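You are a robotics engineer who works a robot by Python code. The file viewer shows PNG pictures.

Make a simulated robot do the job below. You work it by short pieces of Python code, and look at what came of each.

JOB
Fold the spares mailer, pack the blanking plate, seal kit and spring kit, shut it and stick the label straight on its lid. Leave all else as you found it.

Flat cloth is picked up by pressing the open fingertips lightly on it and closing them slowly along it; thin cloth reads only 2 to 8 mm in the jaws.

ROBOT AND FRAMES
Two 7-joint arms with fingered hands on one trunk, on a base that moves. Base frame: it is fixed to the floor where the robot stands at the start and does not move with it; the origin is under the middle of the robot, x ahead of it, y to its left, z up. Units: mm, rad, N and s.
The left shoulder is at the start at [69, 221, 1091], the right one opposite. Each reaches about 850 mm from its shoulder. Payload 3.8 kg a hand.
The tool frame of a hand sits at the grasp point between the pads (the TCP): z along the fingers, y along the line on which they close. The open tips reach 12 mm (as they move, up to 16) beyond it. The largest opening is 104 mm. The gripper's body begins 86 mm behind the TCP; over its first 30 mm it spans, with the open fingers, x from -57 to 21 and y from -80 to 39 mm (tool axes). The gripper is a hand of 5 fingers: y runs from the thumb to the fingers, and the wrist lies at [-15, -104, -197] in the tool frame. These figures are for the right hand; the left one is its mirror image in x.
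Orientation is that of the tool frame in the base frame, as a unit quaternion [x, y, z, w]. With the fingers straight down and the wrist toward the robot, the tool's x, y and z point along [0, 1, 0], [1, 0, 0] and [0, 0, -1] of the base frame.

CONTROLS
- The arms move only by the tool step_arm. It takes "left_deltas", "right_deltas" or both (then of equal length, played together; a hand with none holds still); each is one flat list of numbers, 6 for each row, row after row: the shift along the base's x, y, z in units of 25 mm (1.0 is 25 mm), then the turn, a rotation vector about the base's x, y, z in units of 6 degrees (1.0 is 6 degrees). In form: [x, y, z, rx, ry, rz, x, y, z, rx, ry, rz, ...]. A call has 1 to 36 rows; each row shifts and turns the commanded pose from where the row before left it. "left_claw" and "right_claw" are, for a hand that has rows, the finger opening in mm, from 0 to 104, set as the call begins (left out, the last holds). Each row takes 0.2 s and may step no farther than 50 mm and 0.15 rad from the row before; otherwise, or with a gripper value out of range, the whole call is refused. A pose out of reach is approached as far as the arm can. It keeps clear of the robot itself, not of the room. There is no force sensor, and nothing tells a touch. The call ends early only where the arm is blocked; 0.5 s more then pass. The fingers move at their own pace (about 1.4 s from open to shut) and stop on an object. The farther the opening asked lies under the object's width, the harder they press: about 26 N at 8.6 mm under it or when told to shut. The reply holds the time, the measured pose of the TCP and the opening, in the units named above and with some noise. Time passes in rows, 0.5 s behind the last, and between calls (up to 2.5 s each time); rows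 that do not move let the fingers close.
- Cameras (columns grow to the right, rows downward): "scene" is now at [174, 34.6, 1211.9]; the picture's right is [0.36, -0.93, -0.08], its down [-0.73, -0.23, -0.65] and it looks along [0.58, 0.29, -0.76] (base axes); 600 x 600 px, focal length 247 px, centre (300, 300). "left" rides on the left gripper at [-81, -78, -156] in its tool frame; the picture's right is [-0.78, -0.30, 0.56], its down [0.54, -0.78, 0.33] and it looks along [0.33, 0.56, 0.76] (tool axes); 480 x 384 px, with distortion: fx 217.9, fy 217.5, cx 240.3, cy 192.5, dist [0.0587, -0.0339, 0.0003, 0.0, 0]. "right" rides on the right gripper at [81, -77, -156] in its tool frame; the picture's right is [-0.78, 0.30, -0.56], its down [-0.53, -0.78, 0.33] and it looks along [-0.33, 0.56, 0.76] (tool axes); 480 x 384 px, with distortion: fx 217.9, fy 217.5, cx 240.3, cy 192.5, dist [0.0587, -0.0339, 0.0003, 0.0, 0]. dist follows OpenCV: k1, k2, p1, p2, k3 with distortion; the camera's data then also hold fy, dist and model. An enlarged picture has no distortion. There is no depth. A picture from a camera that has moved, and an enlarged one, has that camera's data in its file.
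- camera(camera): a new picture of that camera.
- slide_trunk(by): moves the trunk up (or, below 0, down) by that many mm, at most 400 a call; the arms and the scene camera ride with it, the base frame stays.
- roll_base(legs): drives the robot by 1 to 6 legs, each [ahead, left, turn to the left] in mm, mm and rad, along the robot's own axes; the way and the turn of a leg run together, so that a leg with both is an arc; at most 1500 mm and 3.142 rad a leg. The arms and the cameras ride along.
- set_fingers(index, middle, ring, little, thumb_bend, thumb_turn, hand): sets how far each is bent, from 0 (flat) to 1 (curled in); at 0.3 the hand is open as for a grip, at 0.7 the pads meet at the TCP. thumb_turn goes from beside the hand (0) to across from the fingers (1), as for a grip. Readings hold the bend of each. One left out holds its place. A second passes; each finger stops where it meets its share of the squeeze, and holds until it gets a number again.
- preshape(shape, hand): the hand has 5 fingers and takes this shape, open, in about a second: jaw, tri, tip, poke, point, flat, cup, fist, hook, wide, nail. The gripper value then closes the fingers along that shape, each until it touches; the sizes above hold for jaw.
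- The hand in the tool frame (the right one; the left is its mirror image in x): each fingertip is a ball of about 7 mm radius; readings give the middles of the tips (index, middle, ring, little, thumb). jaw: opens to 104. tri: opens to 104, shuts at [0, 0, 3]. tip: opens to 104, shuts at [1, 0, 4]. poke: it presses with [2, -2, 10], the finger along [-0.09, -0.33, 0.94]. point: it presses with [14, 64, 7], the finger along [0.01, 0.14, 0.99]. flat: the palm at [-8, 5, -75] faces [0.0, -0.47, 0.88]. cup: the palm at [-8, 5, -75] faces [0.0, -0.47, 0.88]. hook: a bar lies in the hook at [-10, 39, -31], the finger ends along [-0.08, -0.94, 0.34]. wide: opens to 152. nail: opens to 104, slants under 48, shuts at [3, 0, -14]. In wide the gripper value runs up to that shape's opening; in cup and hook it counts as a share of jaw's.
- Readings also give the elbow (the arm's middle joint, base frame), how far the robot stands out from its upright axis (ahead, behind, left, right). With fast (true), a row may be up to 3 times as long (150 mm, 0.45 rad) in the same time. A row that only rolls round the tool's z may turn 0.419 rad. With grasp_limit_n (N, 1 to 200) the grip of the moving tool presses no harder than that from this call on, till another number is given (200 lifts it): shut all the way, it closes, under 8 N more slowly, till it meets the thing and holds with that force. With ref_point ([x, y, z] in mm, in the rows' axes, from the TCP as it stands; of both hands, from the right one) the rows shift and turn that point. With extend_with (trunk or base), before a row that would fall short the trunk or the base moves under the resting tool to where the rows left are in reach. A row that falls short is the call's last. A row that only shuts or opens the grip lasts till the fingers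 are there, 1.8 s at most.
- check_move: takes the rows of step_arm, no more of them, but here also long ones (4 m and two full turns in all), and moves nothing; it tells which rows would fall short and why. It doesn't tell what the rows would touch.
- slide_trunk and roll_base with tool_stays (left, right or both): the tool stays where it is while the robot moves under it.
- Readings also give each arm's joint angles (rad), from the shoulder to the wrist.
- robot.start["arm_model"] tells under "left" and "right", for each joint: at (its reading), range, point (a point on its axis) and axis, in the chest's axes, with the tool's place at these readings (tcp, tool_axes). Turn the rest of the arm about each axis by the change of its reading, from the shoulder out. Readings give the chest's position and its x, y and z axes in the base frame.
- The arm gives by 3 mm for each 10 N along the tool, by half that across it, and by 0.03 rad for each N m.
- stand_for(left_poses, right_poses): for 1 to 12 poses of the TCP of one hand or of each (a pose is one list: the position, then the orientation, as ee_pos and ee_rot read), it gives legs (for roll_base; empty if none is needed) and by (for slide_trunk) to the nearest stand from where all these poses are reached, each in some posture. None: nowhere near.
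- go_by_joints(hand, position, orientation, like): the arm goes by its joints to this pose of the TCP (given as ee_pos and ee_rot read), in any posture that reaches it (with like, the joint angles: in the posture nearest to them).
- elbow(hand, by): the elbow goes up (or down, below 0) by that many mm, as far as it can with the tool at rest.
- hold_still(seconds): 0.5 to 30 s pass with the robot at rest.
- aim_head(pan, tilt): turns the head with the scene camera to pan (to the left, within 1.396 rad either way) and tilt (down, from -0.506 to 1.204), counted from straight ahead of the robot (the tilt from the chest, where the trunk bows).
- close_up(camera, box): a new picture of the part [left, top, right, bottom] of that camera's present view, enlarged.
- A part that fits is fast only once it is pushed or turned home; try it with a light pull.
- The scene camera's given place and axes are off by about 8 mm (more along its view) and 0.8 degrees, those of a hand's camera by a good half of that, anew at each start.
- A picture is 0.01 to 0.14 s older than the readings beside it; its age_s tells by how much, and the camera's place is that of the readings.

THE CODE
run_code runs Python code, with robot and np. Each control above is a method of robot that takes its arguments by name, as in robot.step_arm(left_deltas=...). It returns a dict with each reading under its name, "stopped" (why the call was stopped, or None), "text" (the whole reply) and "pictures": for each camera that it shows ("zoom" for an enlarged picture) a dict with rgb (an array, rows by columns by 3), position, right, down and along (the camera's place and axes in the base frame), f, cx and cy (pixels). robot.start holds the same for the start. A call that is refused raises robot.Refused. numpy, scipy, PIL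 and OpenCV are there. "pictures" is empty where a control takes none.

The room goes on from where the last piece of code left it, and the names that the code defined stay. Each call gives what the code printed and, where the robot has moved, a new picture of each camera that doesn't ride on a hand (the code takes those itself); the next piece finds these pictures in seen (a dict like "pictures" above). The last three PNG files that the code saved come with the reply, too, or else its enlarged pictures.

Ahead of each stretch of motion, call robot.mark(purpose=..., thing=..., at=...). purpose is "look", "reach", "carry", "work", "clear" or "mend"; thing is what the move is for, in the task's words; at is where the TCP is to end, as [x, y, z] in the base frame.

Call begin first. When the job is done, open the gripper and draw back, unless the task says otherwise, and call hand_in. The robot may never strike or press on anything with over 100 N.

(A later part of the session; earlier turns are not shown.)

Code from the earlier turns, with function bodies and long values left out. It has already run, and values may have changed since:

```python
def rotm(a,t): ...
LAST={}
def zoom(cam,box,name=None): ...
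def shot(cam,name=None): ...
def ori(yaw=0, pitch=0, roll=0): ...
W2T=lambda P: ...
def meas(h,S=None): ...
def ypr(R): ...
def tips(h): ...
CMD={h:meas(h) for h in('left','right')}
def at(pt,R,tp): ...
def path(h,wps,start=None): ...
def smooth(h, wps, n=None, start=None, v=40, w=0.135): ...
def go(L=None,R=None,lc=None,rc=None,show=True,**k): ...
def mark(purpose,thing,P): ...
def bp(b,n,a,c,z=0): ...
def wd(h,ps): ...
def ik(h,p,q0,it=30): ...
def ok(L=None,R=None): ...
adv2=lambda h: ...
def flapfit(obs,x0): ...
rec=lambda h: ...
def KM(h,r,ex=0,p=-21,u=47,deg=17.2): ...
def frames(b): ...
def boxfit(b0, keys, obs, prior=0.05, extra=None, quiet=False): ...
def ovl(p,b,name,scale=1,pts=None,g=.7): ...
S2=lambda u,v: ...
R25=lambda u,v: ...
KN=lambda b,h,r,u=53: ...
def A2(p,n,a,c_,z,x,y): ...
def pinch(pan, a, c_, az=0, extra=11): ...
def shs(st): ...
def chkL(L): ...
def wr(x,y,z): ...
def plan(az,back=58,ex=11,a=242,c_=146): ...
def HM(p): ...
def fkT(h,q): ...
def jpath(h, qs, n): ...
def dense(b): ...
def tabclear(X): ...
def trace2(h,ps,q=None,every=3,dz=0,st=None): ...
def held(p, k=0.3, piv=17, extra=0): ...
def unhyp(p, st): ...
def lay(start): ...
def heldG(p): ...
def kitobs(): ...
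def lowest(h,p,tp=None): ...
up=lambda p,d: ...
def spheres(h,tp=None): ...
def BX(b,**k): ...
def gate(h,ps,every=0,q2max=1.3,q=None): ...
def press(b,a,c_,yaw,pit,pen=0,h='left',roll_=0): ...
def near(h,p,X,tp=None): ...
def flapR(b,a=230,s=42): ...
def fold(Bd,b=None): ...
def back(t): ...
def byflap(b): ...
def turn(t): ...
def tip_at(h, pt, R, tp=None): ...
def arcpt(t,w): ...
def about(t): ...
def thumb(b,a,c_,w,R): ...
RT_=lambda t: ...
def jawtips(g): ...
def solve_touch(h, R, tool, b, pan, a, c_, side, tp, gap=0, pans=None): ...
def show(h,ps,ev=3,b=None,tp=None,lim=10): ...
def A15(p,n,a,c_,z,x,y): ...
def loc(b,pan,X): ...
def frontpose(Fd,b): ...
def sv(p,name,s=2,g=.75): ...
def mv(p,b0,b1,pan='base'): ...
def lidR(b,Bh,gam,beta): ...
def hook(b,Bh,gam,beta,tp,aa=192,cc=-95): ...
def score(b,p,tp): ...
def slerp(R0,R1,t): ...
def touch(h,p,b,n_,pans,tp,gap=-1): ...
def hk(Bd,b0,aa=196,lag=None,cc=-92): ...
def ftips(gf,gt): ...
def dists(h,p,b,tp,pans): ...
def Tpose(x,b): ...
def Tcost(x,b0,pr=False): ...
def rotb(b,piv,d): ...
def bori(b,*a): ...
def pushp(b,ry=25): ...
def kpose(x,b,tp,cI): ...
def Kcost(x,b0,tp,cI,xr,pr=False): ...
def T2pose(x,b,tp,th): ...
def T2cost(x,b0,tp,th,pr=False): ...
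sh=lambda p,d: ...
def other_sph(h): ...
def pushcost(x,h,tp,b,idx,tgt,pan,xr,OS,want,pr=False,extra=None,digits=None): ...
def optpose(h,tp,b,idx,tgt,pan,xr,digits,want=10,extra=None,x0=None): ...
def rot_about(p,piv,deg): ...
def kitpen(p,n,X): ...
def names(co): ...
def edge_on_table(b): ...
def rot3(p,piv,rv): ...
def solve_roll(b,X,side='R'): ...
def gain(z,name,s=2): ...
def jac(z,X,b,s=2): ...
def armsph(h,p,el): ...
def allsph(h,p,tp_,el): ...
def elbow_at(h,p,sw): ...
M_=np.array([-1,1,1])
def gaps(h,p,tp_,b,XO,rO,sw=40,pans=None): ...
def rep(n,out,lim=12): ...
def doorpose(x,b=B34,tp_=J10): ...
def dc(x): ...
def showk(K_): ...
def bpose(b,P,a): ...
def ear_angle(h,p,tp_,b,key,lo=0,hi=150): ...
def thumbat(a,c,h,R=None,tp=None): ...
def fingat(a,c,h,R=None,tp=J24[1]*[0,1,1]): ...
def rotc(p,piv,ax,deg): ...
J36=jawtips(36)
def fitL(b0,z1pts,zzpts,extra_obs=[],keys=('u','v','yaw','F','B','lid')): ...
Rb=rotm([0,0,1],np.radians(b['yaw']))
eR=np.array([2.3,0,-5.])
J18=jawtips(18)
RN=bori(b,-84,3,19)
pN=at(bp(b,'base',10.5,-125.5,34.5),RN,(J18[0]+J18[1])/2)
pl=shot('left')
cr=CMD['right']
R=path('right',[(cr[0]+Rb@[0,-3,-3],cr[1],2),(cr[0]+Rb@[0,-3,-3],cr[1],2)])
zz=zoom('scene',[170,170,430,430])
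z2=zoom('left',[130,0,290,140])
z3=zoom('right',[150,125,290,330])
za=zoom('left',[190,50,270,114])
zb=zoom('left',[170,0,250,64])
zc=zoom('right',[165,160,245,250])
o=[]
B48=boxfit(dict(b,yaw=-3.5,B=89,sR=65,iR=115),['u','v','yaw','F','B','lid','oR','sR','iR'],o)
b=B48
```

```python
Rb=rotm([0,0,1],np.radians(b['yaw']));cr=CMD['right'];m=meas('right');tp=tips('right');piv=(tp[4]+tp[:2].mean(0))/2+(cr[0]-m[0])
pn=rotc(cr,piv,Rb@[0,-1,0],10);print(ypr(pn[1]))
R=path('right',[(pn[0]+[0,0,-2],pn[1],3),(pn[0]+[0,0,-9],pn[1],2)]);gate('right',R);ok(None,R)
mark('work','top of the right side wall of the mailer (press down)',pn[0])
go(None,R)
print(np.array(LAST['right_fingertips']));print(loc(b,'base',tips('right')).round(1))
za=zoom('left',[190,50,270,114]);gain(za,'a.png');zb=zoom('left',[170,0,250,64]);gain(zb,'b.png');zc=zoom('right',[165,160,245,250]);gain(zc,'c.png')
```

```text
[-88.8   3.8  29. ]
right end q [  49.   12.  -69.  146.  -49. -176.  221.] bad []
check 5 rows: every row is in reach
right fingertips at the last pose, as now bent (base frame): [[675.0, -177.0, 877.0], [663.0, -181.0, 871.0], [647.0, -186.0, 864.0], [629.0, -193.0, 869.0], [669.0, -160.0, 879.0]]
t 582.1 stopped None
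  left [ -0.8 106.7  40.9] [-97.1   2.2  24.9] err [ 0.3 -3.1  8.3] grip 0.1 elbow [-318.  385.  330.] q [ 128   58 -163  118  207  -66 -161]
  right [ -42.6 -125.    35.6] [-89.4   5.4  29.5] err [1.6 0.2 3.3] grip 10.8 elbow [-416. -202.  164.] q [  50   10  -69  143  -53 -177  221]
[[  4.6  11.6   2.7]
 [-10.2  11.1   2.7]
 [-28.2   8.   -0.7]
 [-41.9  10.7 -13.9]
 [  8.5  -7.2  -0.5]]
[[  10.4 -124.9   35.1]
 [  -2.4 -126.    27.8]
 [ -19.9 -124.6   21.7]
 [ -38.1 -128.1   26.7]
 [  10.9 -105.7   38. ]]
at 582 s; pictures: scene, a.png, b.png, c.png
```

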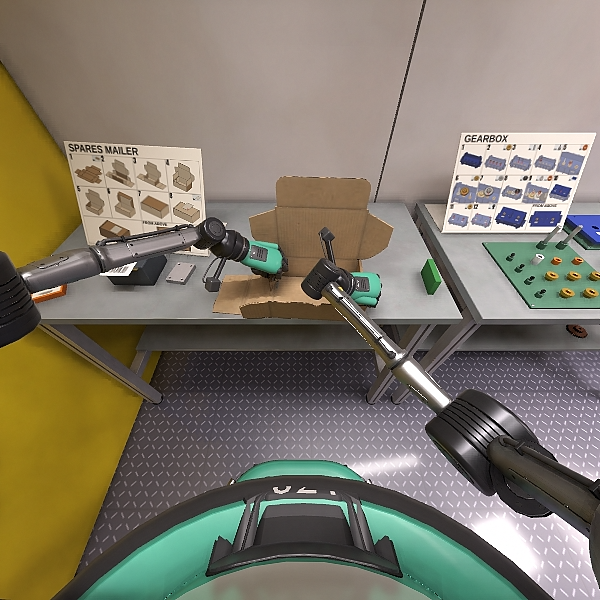

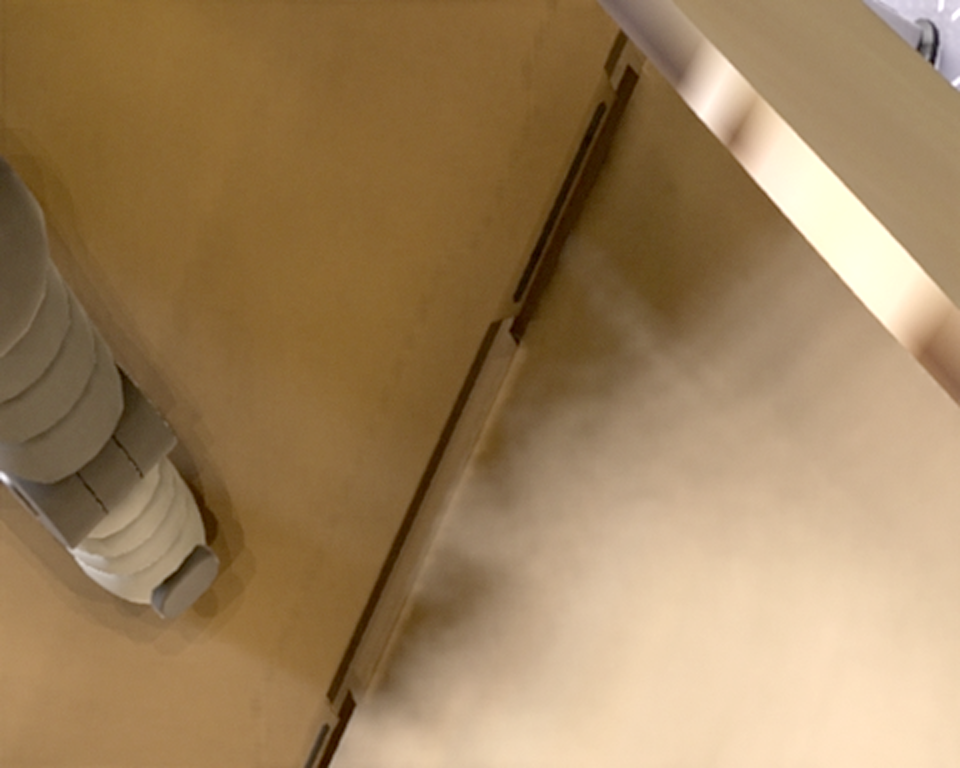

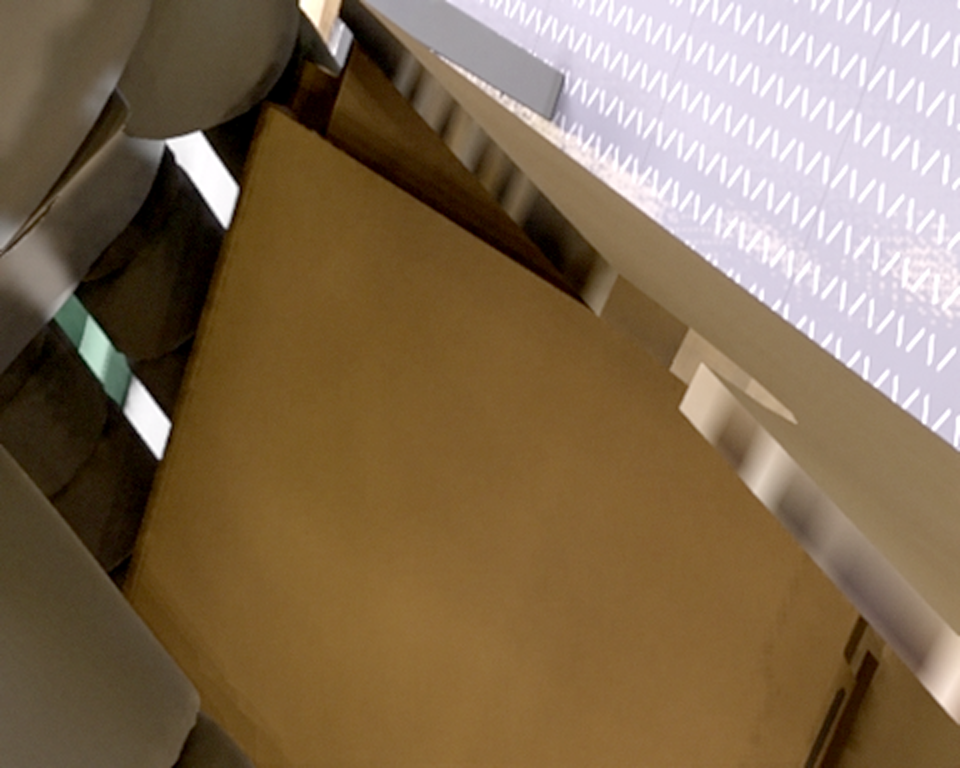

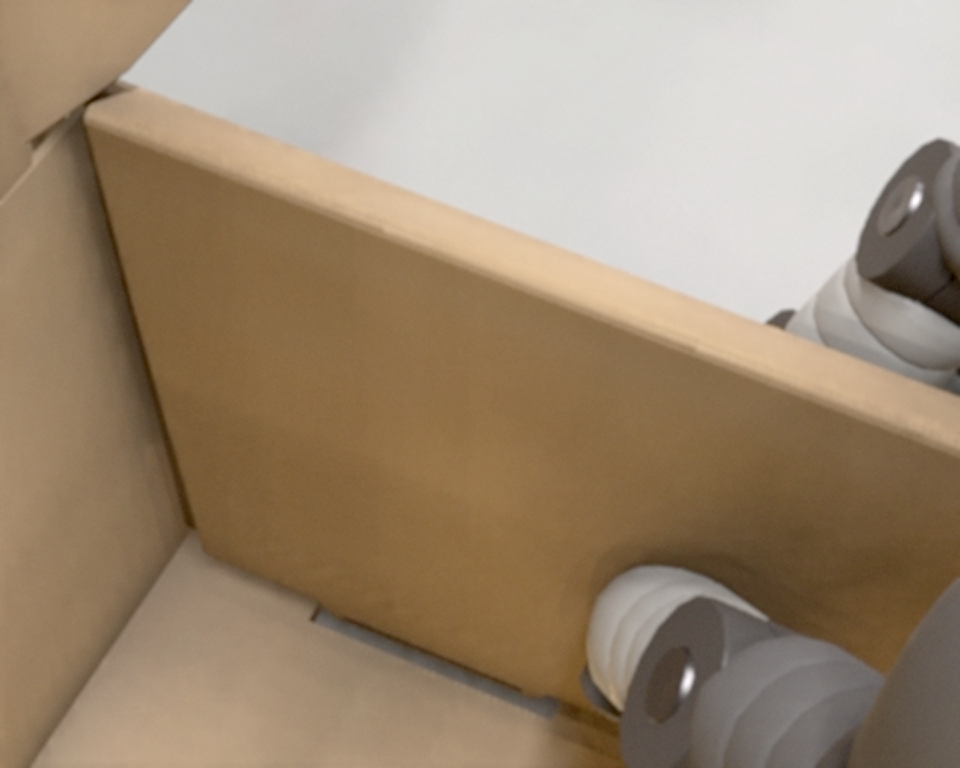

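```python
b=dict(B48,B=89,lid=1,eBL=68,sR=56,iR=124);Rb=rotm([0,0,1],np.radians(b['yaw']))
nR,XR,rR=allsph('right',meas('right'),np.array(LAST['right_fingertips']),W2T(LAST['right_elbow']));J2=jawtips(2)
def earpose(e,mis,pitch=5,roll=10,s=54,h=48,F=None,b=b):
    bb=dict(b,eFL=e);
    if F: bb['F']=F
    return (bp(bb,'eFL',-76-h,115.5+s),bori(b,-e+mis,pitch,roll)),bb
q=LAST['left_joint angles'];cl=CMD['left']
p0,_=earpose(-7.7,-12)
L0=smooth('left',[(cl[0]+[-6,6,62],slerp(cl[1],p0[1],.08)),((cl[0]+p0[0])/2+[-10,10,75],slerp(cl[1],p0[1],.55)),(p0[0]+[0,0,45],slerp(cl[1],p0[1],.97)),p0])
for i,p in enumerate(L0):
    n,out=gaps('left',p,J36,b,XR,rR,sw=70,pans=['F','B','lid','dL','eBL','eFL']);print(i,rep(n,out,12))
q,bad=gate('left',L0,4)
for e,mis in((-7.7,-12),(20,-8),(45,-4),(70,0),(88,2),(110,8),(125,12),(138,18)):
    p,bb=earpose(e,mis,roll=10+max(0,e-88)*.2)
    n,out=gaps('left',p,J2,bb,XR,rR,sw=70,pans=['F','B','lid','dL','eBL']);q,er,el=ik('left',p,q);print(e,rep(n,out,20),np.round(q*100),round(er,2),wd('left',[p]))
print(robot.start['arm_model']['left']['range'])
```

```text
0 {'lid': ('littletip', 6.4), 'dL': ('littletip', 7.3), 'eBL': ('thumbtip', 10.3)}
1 {'lid': ('littletip', 9.6), 'dL': ('littletip', 9.4)}
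2 {}
3 {}
4 {}
5 {}
6 {}
7 {}
8 {}
9 {}
10 {}
11 {}
12 {}
   0 [ 139.   66. -169.  133.  201.  -62. -138.] elbow [-326.  407.  357.] wd [526.]
   4 [ 172.   81. -206.  176.  115.  -39.    6.] elbow [-348.  446.  425.] wd [441.]
   8 [ 153.   93. -185.  205.   58.  -88.   91.] elbow [-372.  469.  390.] wd [375.]
   12 [ 136.   81. -184.  200.   41. -118.  139.] elbow [-357.  445.  351.] wd [385.]
left end q [ 136.   81. -184.  200.   41. -118.  139.] bad []
-7.7 {} [ 136.   81. -184.  200.   41. -118.  139.] 0.0 [385.]
20 {} [ 145.   88. -191.  192.   53.  -75.   98.] 0.0 [406.]
45 {'eBL': ('ring', 16.2)} [ 165.   80. -214.  176.   96.  -35.   45.] 0.0 [442.]
70 {'eBL': ('littletip', 4.4)} [ 191.   49. -257.  155.   22.   23.  127.] 0.0 [485.]
88 {} [ 185.   41. -255.  137.   17.   51.  115.] 0.0 [518.]
110 {} [ 182.   34. -254.  127.   16.   67.   94.] 0.0 [534.]
125 {'F': ('index', 10.5)} [ 179.   31. -253.  122.   15.   78.   80.] 0.0 [543.]
138 {'F': ('index', -0.5)} [ 178.   29. -252.  121.   14.   83.   70.] 0.0 [544.]
[[-1.15192, 2.96706], [-0.40143, 2.56563], [-2.56563, 2.56563], [0.03491, 2.51327], [-2.86234, 2.86234], [-2.00713, 2.00713], [-3.00197, 3.00197]]
at 582 s; pictures: none, as the robot has not moved
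```

```python
eL=np.array([1.7,-1.8,3.6]);cl=CMD['left'];m=meas('left')
s0=(m[0]-eL+[0,0,-2],cl[1])
L=path('left',[(*s0,2)])+smooth('left',[(s0[0]+[-8,6,62],slerp(cl[1],p0[1],.08)),((s0[0]+p0[0])/2+[-10,10,75],slerp(cl[1],p0[1],.55)),(p0[0]-eL+[0,0,45],slerp(cl[1],p0[1],.97))],start=s0)
gate('left',L);ok(L)
mark('reach','front-left ear of the mailer',p0[0])
go(L,lc=36)
zz=zoom('scene',[170,170,430,430]);pl=shot('left');zc=zoom('right',[165,160,245,250])
ovl(zz,b,'a.png',2);ovl(pl,b,'b.png',2);gain(zc,'c.png');print(np.array(LAST['left_fingertips']))
```

```text
left end q [ 143.   87. -181.  209.   49. -120.  130.] bad []
check 14 rows: every row is in reach
left fingertips at the last pose, as now bent (base frame): [[504.0, 74.0, 939.0], [502.0, 92.0, 943.0], [503.0, 107.0, 950.0], [501.0, 118.0, 964.0], [491.0, 77.0, 940.0]]
t 585.9 stopped None
  left [-118.5  163.4   94.4] [-10.3   6.   10.5] err [ 1.3 -0.8  4.3] grip 35.4 elbow [-362.  458.  369.] q [ 140   88 -178  210   46 -121  129]
  right [ -40.9 -123.9   32.3] [-89.4   5.2  29.5] err [ 3.4  1.3 -0. ] grip 10.5 elbow [-415. -201.  166.] q [  50   10  -69  142  -53 -176  222]
[[ -6.7  25.4   4. ]
 [ 10.9  24.9   4.1]
 [ 28.1  26.4   0.2]
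 [ 41.4  27.5 -11.8]
 [ -0.4 -26.3   3. ]]
at 586 s; pictures: scene, a.png, b.png, c.png
```

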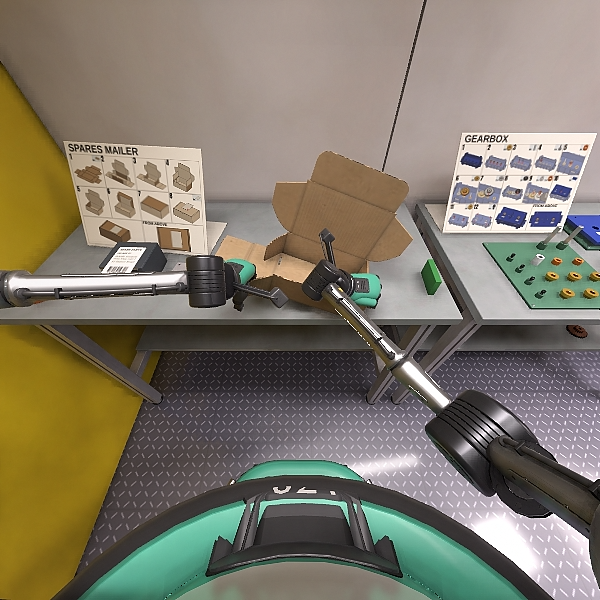

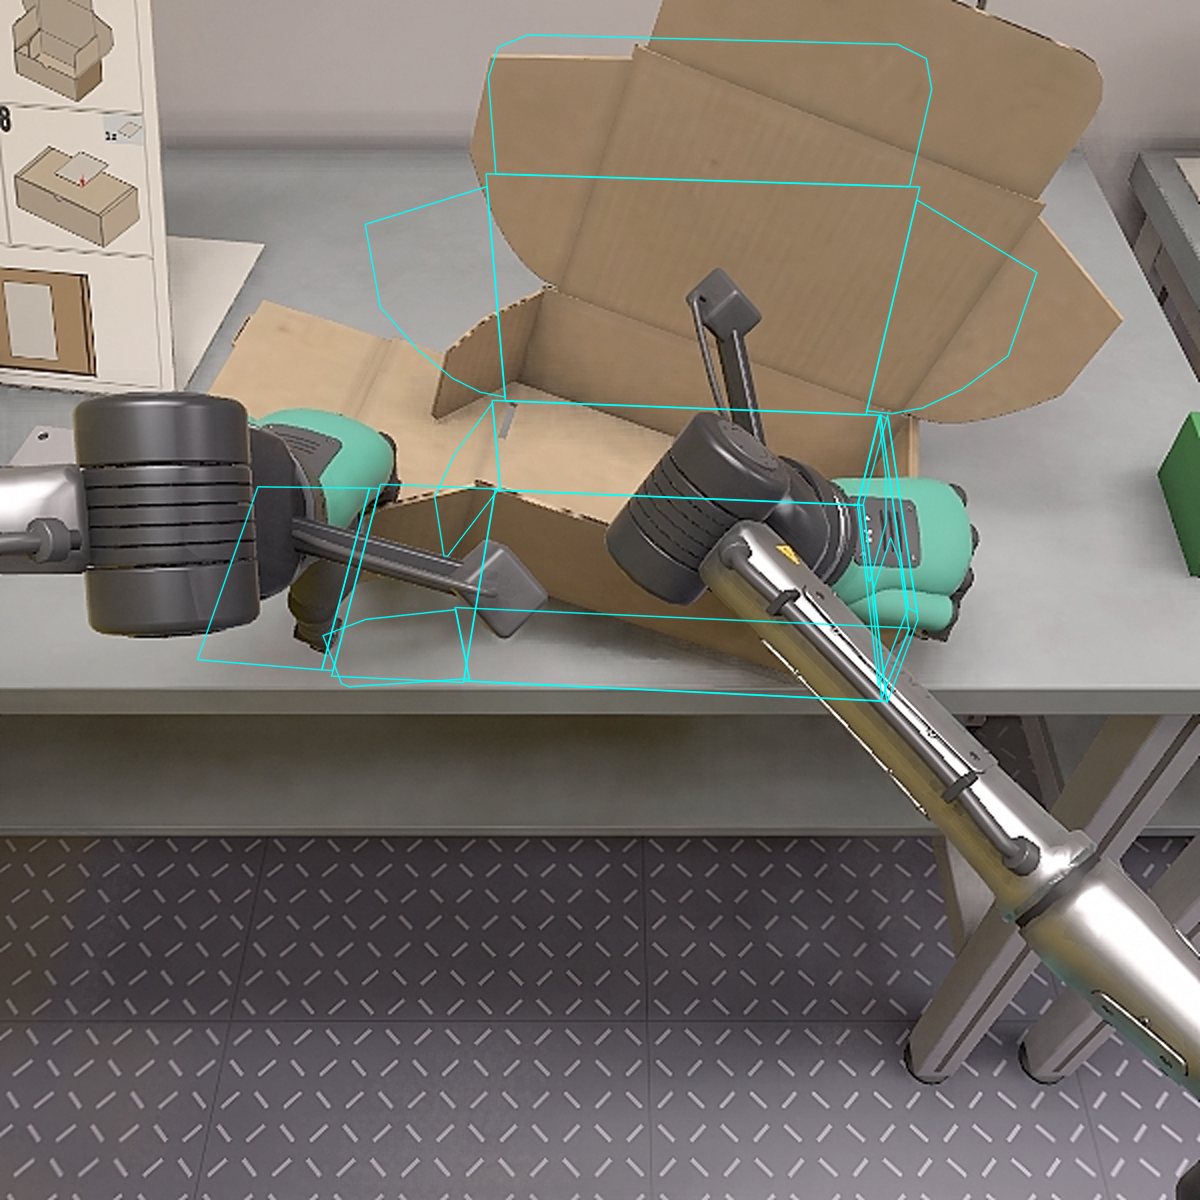

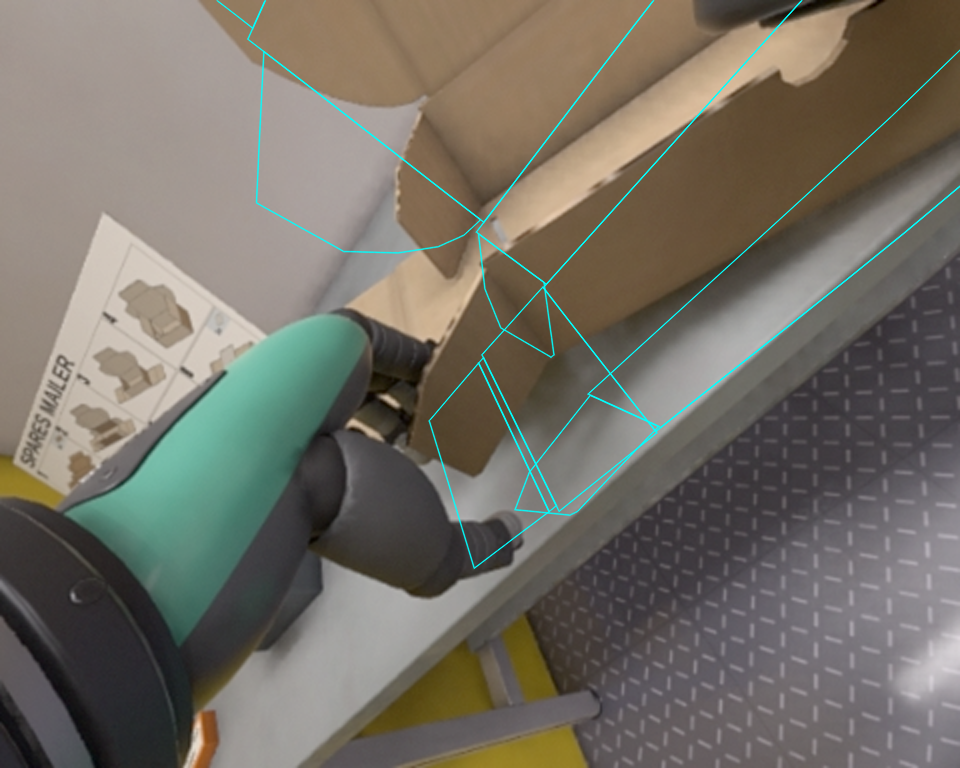

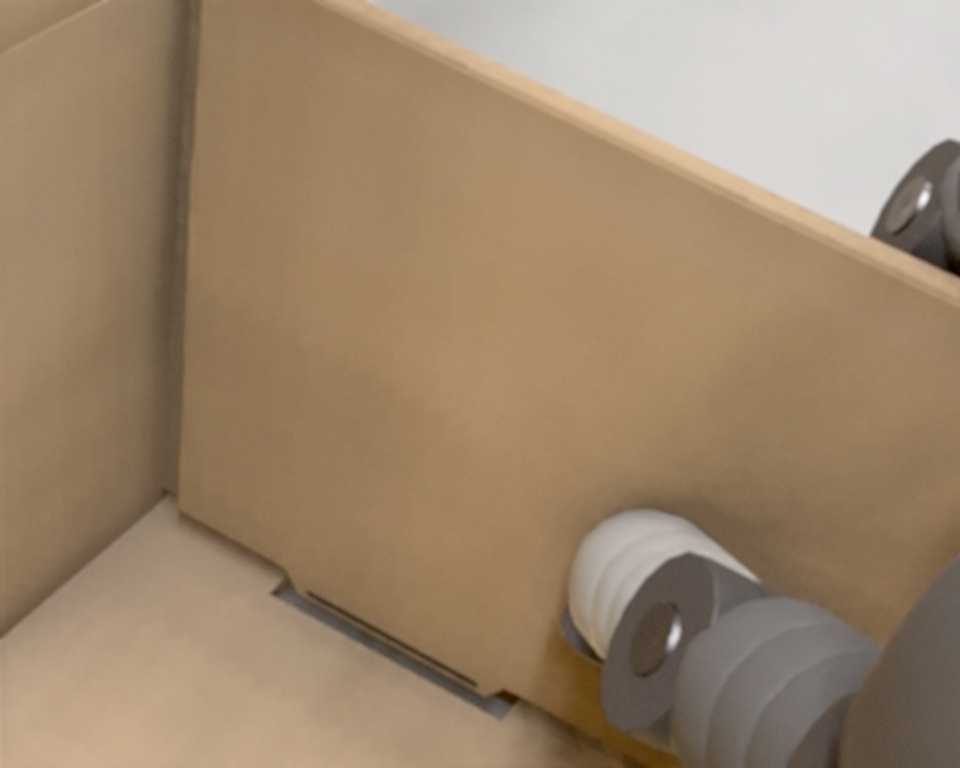

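```python
z2=zoom('left',[150,30,350,270]);sv(z2,'b.png',2)
o=[]
A2(zz,'lid',299,107.5,0,636,45);A2(zz,'lid',299,-107.5,0,1046,205);A2(zz,'iL',70,274,0,263,301);A2(zz,'dL',268,173.5,0,488,55);A2(zz,'dR',268,-173.5,0,1123,320);A2(zz,'F',-151,115.5,0,477,483);A2(zz,'B',151,115.5,0,545,288);A2(zz,'eBL',133,186.5,0,443,353);A2(zz,'eBL',83,186.5,0,433,416);A2(zz,'base',27,112,1.3,503,437)
A2(pl,'B',151,115.5,0,424,98);A2(pl,'eBL',83,186.5,0,446,275);A2(pl,'eFL',-83,186.5,0,477,476);A2(pl,'F',-151,115.5,0,484,262);A2(pl,'F',-151,13,0,779,70)
A2(zc,'iR',70,-274,-1.3,179,513);A2(zc,'base',53,-110,1.3,272,595);A2(zc,'base',27,-110,1.3,503,718)
B49=boxfit(dict(b,yaw=-12,roll=14,w=28,u=-25),['u','v','w','yaw','roll','tilt','F','B','lid','eBL','eFL'],o);b=B49
print(loc(b,'base',tips('right')).round(1));print(loc(b,'eFL',tips('left')).round(1));print([bp(b,'base',a_,c_).round(1) for a_ in(-76,76) for c_ in(-119,119)])
ovl(zz,b,'a.png',2);ovl(z2,b,'b.png',2)
```

```text
{'u': -23.6, 'v': -8.7, 'w': 33.8, 'yaw': -9.3, 'roll': 16.9, 'tilt': 1.0, 'F': 82.2, 'B': 89.9, 'lid': -0.8, 'eBL': 56.2, 'eFL': -37.7}
res [ 2.3  0.5  0.8  2.9  0.7  1.2  0.1  2.3  0.9  0.7  6.7  3.5  2.5  1.6  0.6  1.1 12.  13. ]
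[[   9.8 -122.5   33.7]
 [  -6.7 -123.7   28.5]
 [ -20.8 -126.1   22.6]
 [ -39.  -132.5   28.8]
 [  11.5 -105.1   36.4]]
[[-88.3 160.8  10.5]
 [-86.3 175.2  20.5]
 [-88.2 188.3  32.2]
 [-98.6 199.3  41.9]
 [-89.3 196.8 -27.2]]
[array([-117.5, -108.7,    1.8]), array([-79.5, 115.8,  71.1]), array([  32.4, -133.3,   -0.9]), array([70.4, 91.2, 68.4])]
at 586 s; pictures: a.png, b.png
```

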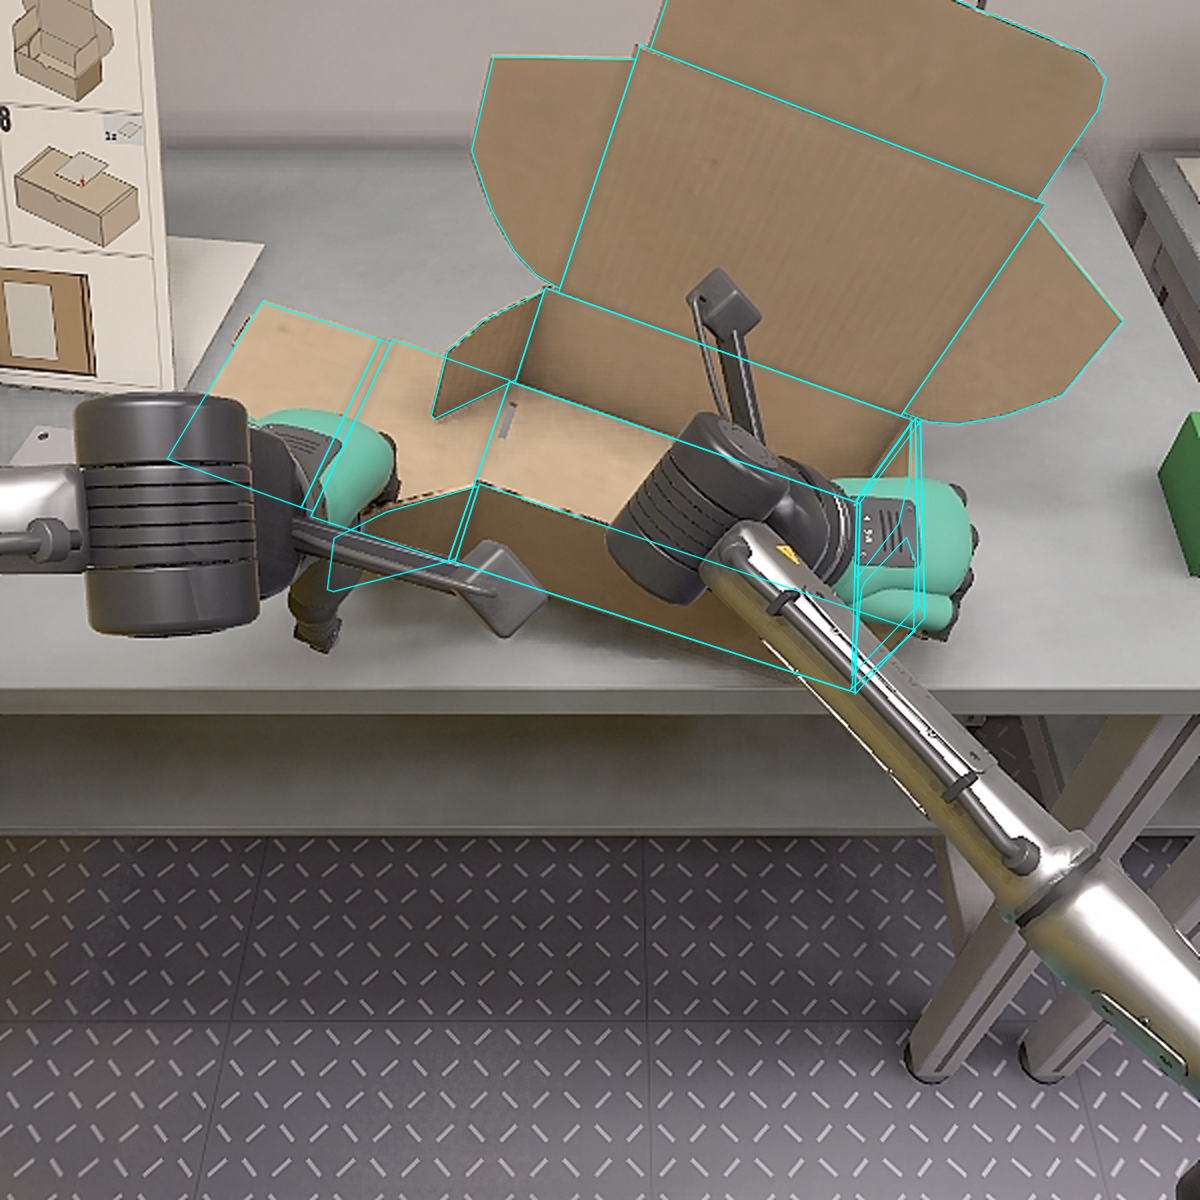

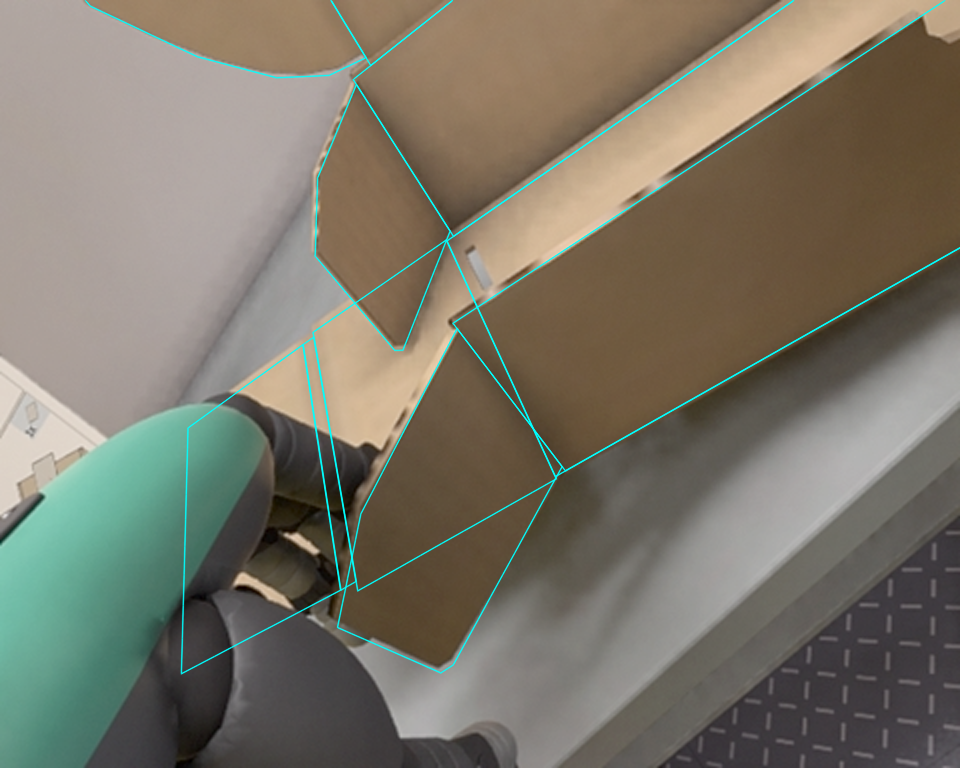

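```python
tl=np.array(LAST['left_fingertips']);cl=CMD['left'];m=meas('left');it=tips('left')[0]
fe=frames(b)['eFL'];upv=-fe[:3,0];nrm=fe[:3,2]
p1=rotc(m,it,[0,0,1],30);p1=(p1[0]+upv*20+fe[:3,1]*0+nrm*0.5,p1[1])
print(loc(b,'eFL',tl@p1[1].T+p1[0]).round(1),ypr(p1[1]))
p2=(p1[0]+p1[1][:,1]*12,p1[1]);print(loc(b,'eFL',(J2*M_)@p2[1].T+p2[0]).round(1))
nR,XR,rR=allsph('right',meas('right'),np.array(LAST['right_fingertips']),W2T(LAST['right_elbow']))
for p,t_ in((p1,tl*M_),(p2,J2)):
    n,out=gaps('left',p,t_,b,XR,rR,sw=70,pans=['F','B','oL','eBL','eFL']);print(rep(n,out,25))
L=path('left',[(p1[0]-eL,p1[1],4)]);gate('left',L);ok(L)
```

```text
[[-108.3  160.8   11. ]
 [-108.   178.4   12.8]
 [-111.4  195.2   17.1]
 [-122.9  208.2   21.6]
 [-116.6  173.9  -38.7]] [19.7  6.  10.5]
[[-109.1  162.2    5.8]
 [-108.8  179.1    8. ]
 [-112.4  194.8   11.7]
 [-123.9  209.4   17.2]
 [-112.4  170.4   -9.9]]
{'eFL': ('indextip', 2.5), 'other': ('cam', -6.3)}
{'eFL': ('indextip', -2.7), 'other': ('cam', -7.9)}
left end q [ 136.   62. -167.  197.   57. -172.  168.] bad []
check 4 rows: every row is in reach
left fingertips at the last pose, as now bent (base frame): [[525.0, 71.0, 961.0], [514.0, 85.0, 964.0], [504.0, 97.0, 971.0], [497.0, 107.0, 986.0], [481.0, 45.0, 957.0]]
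at 586 s; pictures: scene
```

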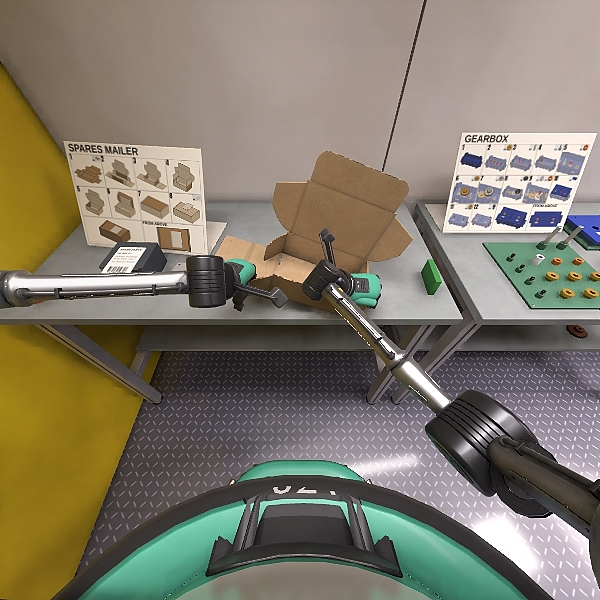

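```python
R1=ori(17,8,-8);p1=at(it+upv*24+nrm*0.5+fe[:3,1]*-1,R1,tl[0])
print(loc(b,'eFL',tl@p1[1].T+p1[0]).round(1))
p2=(p1[0]+p1[1][:,1]*13,p1[1]);print(loc(b,'eFL',(J2*M_)@p2[1].T+p2[0]).round(1))
L=path('left',[(p1[0]-eL,p1[1],4)])
for p,t_ in[((x[0]+eL,x[1]),tl*M_) for x in L]+[(p2,J2)]:
    n,out=gaps('left',p,t_,b,XR,rR,sw=70,pans=['F','B','oL','eBL','eFL']);print(rep(n,out,25))
gate('left',L);ok(L)
```

```text
[[-112.3  159.8   11. ]
 [-106.3  176.3   12.8]
 [-104.   193.3   17. ]
 [-110.6  209.4   21.6]
 [-116.3  174.8  -38.7]]
[[-112.6  161.3    6.8]
 [-106.8  177.1    9. ]
 [-105.   193.1   12.6]
 [-111.   210.7   18.2]
 [-113.1  170.    -9. ]]
{'oL': ('indextip', 16.4), 'eFL': ('indextip', 2.3)}
{'oL': ('indextip', 21.0), 'eFL': ('indextip', 2.6)}
{'eFL': ('indextip', 2.7)}
{'eFL': ('indextip', 2.5)}
{'eFL': ('indextip', -1.7)}
left end q [ 129.   87. -166.  215.   41. -139.  180.] bad []
check 4 rows: every row is in reach
left fingertips at the last pose, as now bent (base frame): [[526.0, 69.0, 964.0], [515.0, 84.0, 962.0], [506.0, 98.0, 964.0], [497.0, 111.0, 974.0], [481.0, 45.0, 957.0]]
at 586 s; pictures: scene
```

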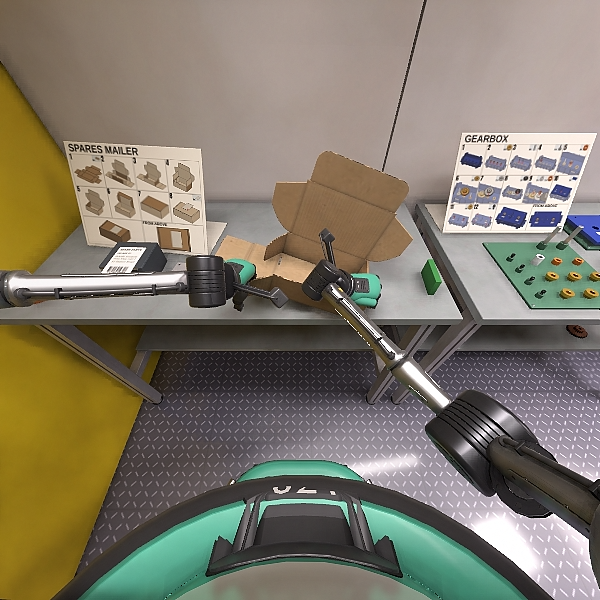

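```python
go(L)
zz=zoom('scene',[170,150,430,410]);z2=zoom('left',[150,80,370,320])
ovl(zz,b,'a.png',2);ovl(z2,b,'b.png',2);print(np.array(LAST['right_fingertips']))
```

```text
t 587.2 stopped None
  left [-125.   145.9  114.9] [17.3  8.5 -8.1] err [ 0.5 -1.2  4.3] grip 35.8 elbow [-366.  453.  352.] q [ 131   86 -166  216   41 -140  181]
  right [ -41.3 -125.3   32.6] [-89.7   5.   29.4] err [ 2.9 -0.   0.3] grip 10.4 elbow [-415. -202.  163.] q [  50   10  -68  142  -53 -176  222]
[[  4.2  11.4   3.9]
 [-11.9   8.    0.8]
 [-27.    5.6  -1.2]
 [-41.9  10.7 -13.9]
 [ 12.9  -2.9  -0.9]]
at 587 s; pictures: scene, a.png, b.png
```

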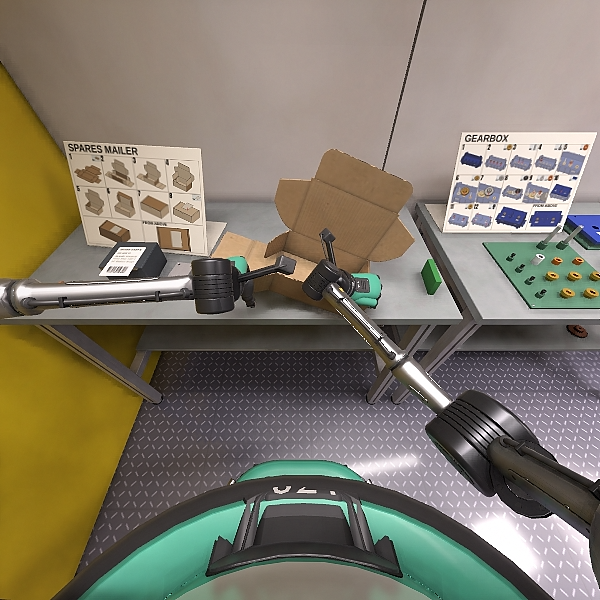

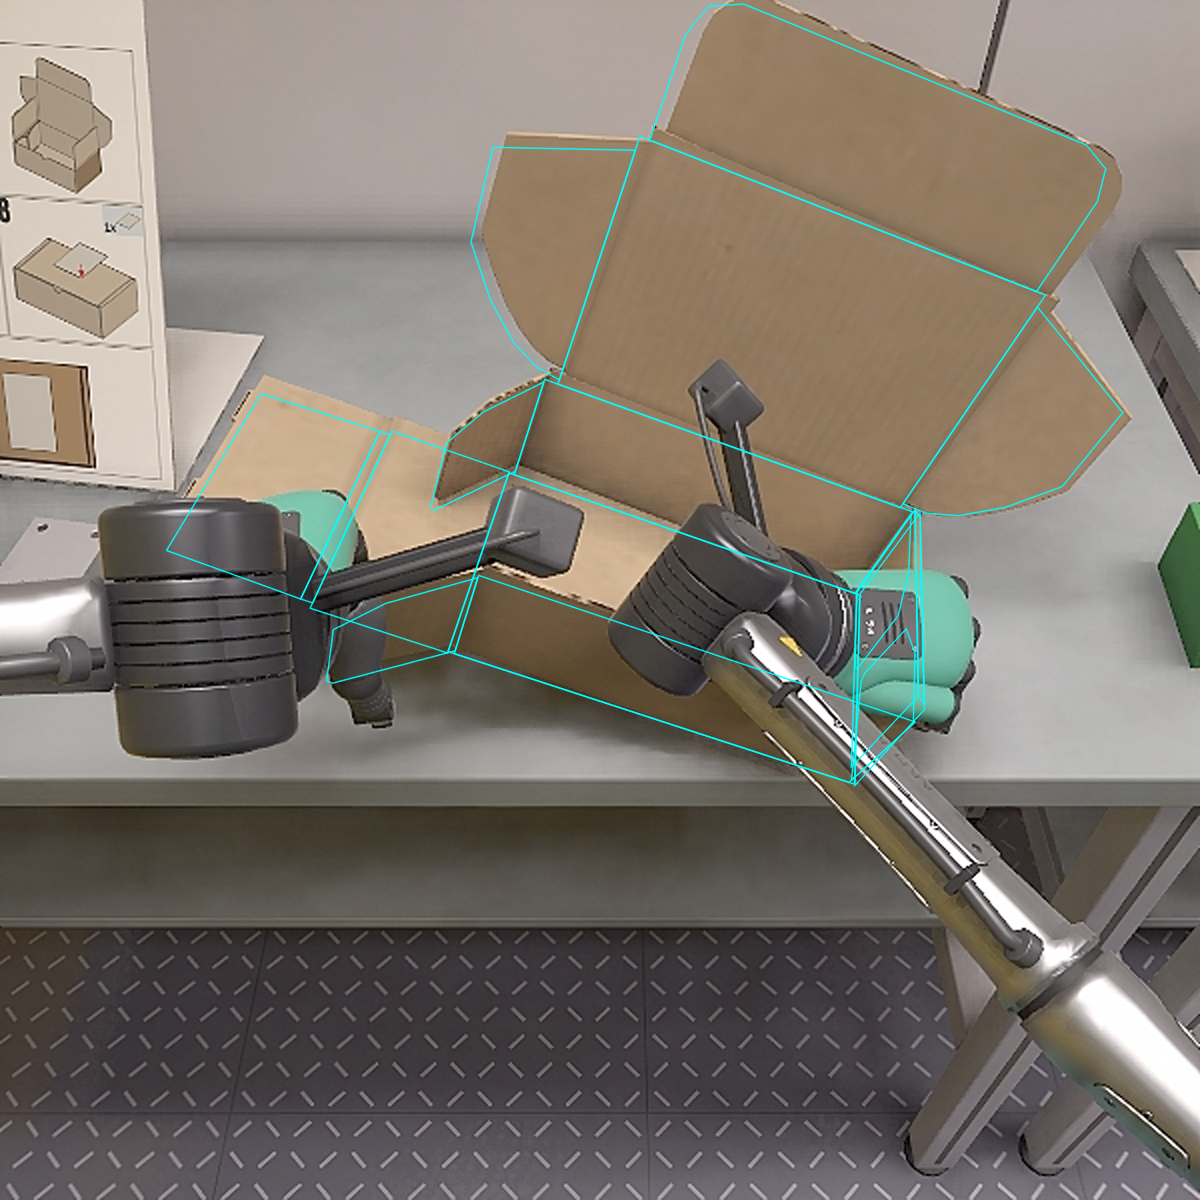

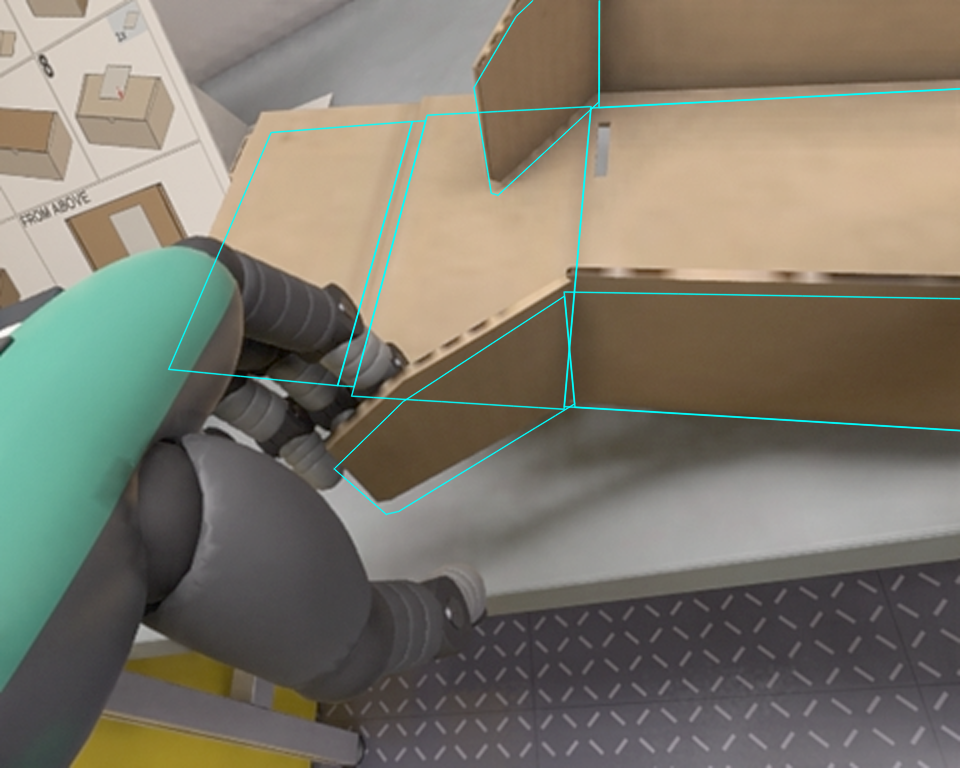

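```python
L=path('left',[(p2[0]-eL,p2[1],2),(p2[0]-eL,p2[1],1)])
go(L,lc=0)
print(np.array(LAST['left_fingertips']))
z2=zoom('left',[150,80,370,320]);zz=zoom('scene',[170,150,430,410]);sv(z2,'b.png',2);sv(zz,'a.png',2)
```

```text
t 588.3 stopped None
  left [-111.5  149.4  115.2] [17.1  8.5 -8.1] err [ 1.7 -1.5  2.8] grip 20.2 elbow [-363.  454.  351.] q [ 131   86 -165  212   43 -137  178]
  right [ -41.2 -125.    32.9] [-89.9   5.   29.4] err [3.  0.3 0.6] grip 10.1 elbow [-415. -201.  163.] q [  50   10  -68  142  -53 -176  222]
[[ -5.4  25.6   3.3]
 [ 10.9  15.8   4.2]
 [ 26.7  11.9   0.4]
 [ 42.2  14.5 -12.3]
 [ -0.2 -13.6   3. ]]
at 588 s; pictures: scene, b.png, a.png
```

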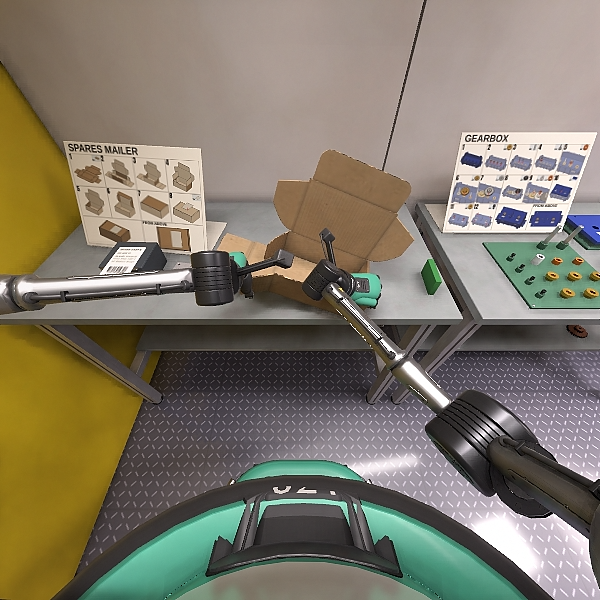

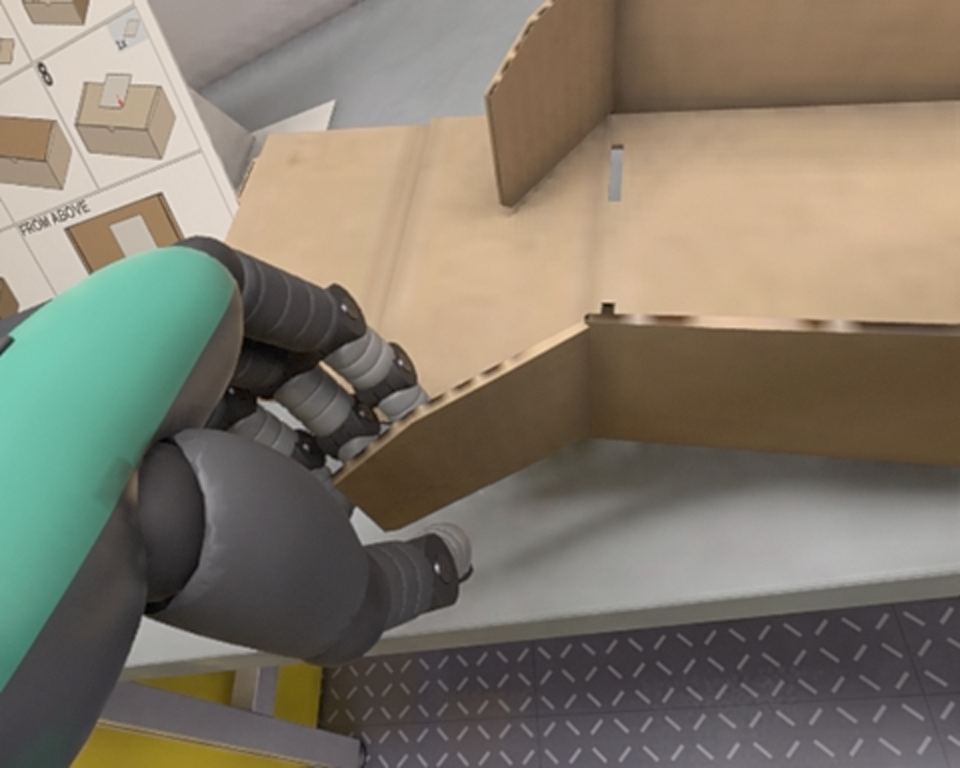

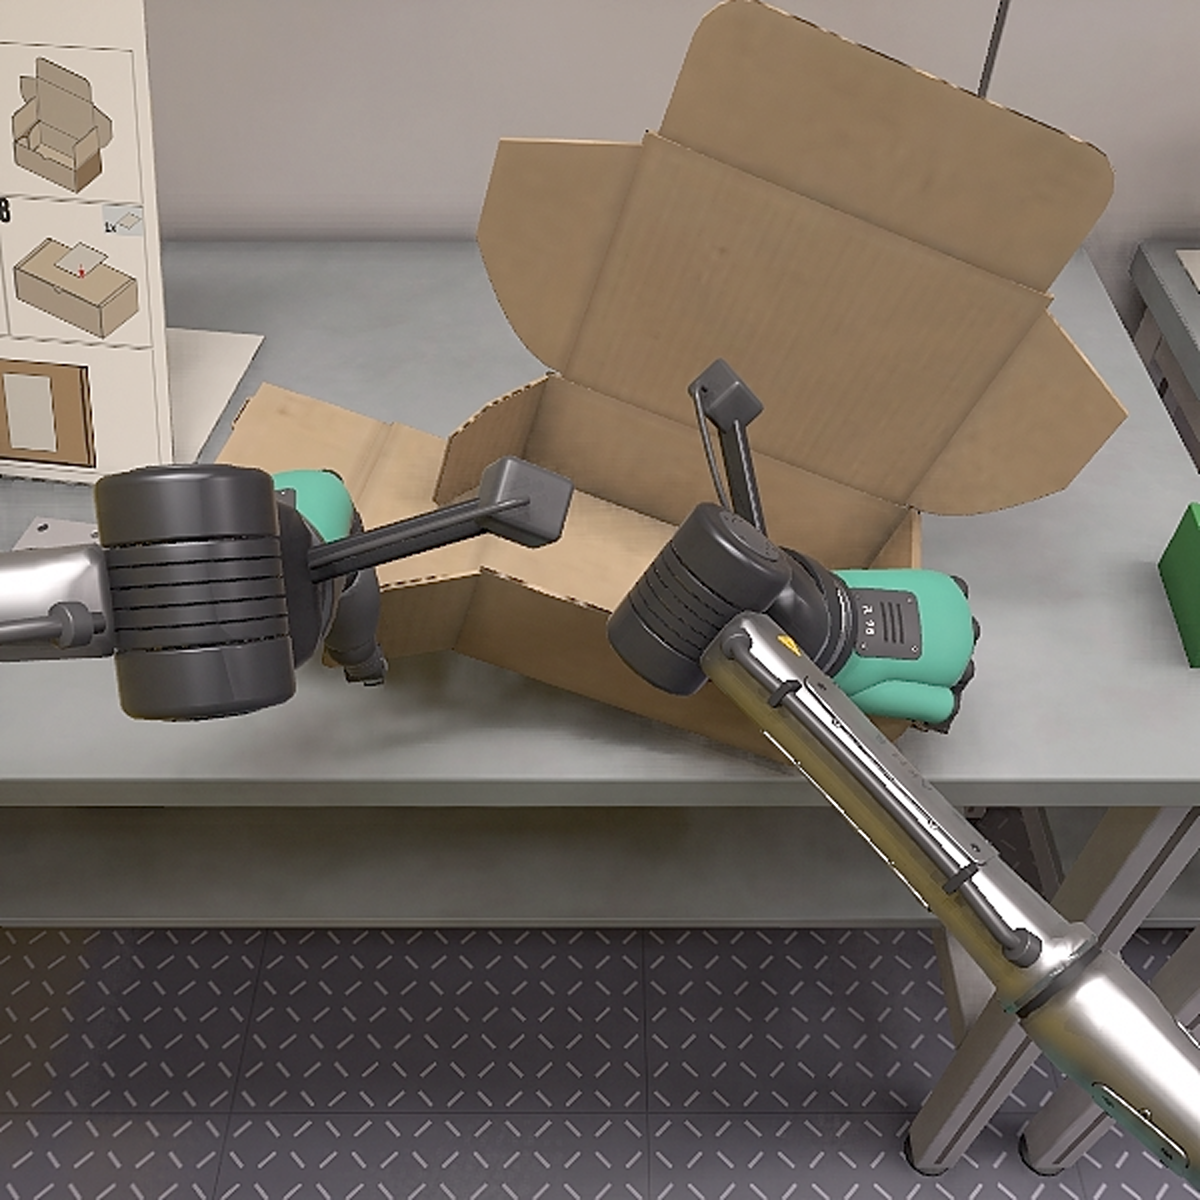

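```python
r=robot.camera(camera='left');print([k for k in r.keys()]);print(r['text'][:1500])
z2=zoom('left',[150,80,370,320]);sv(z2,'b.png',2)
```

```text
['stopped', 'text', 'taken', 'pictures']
taken
at 589 s; pictures: b.png
```

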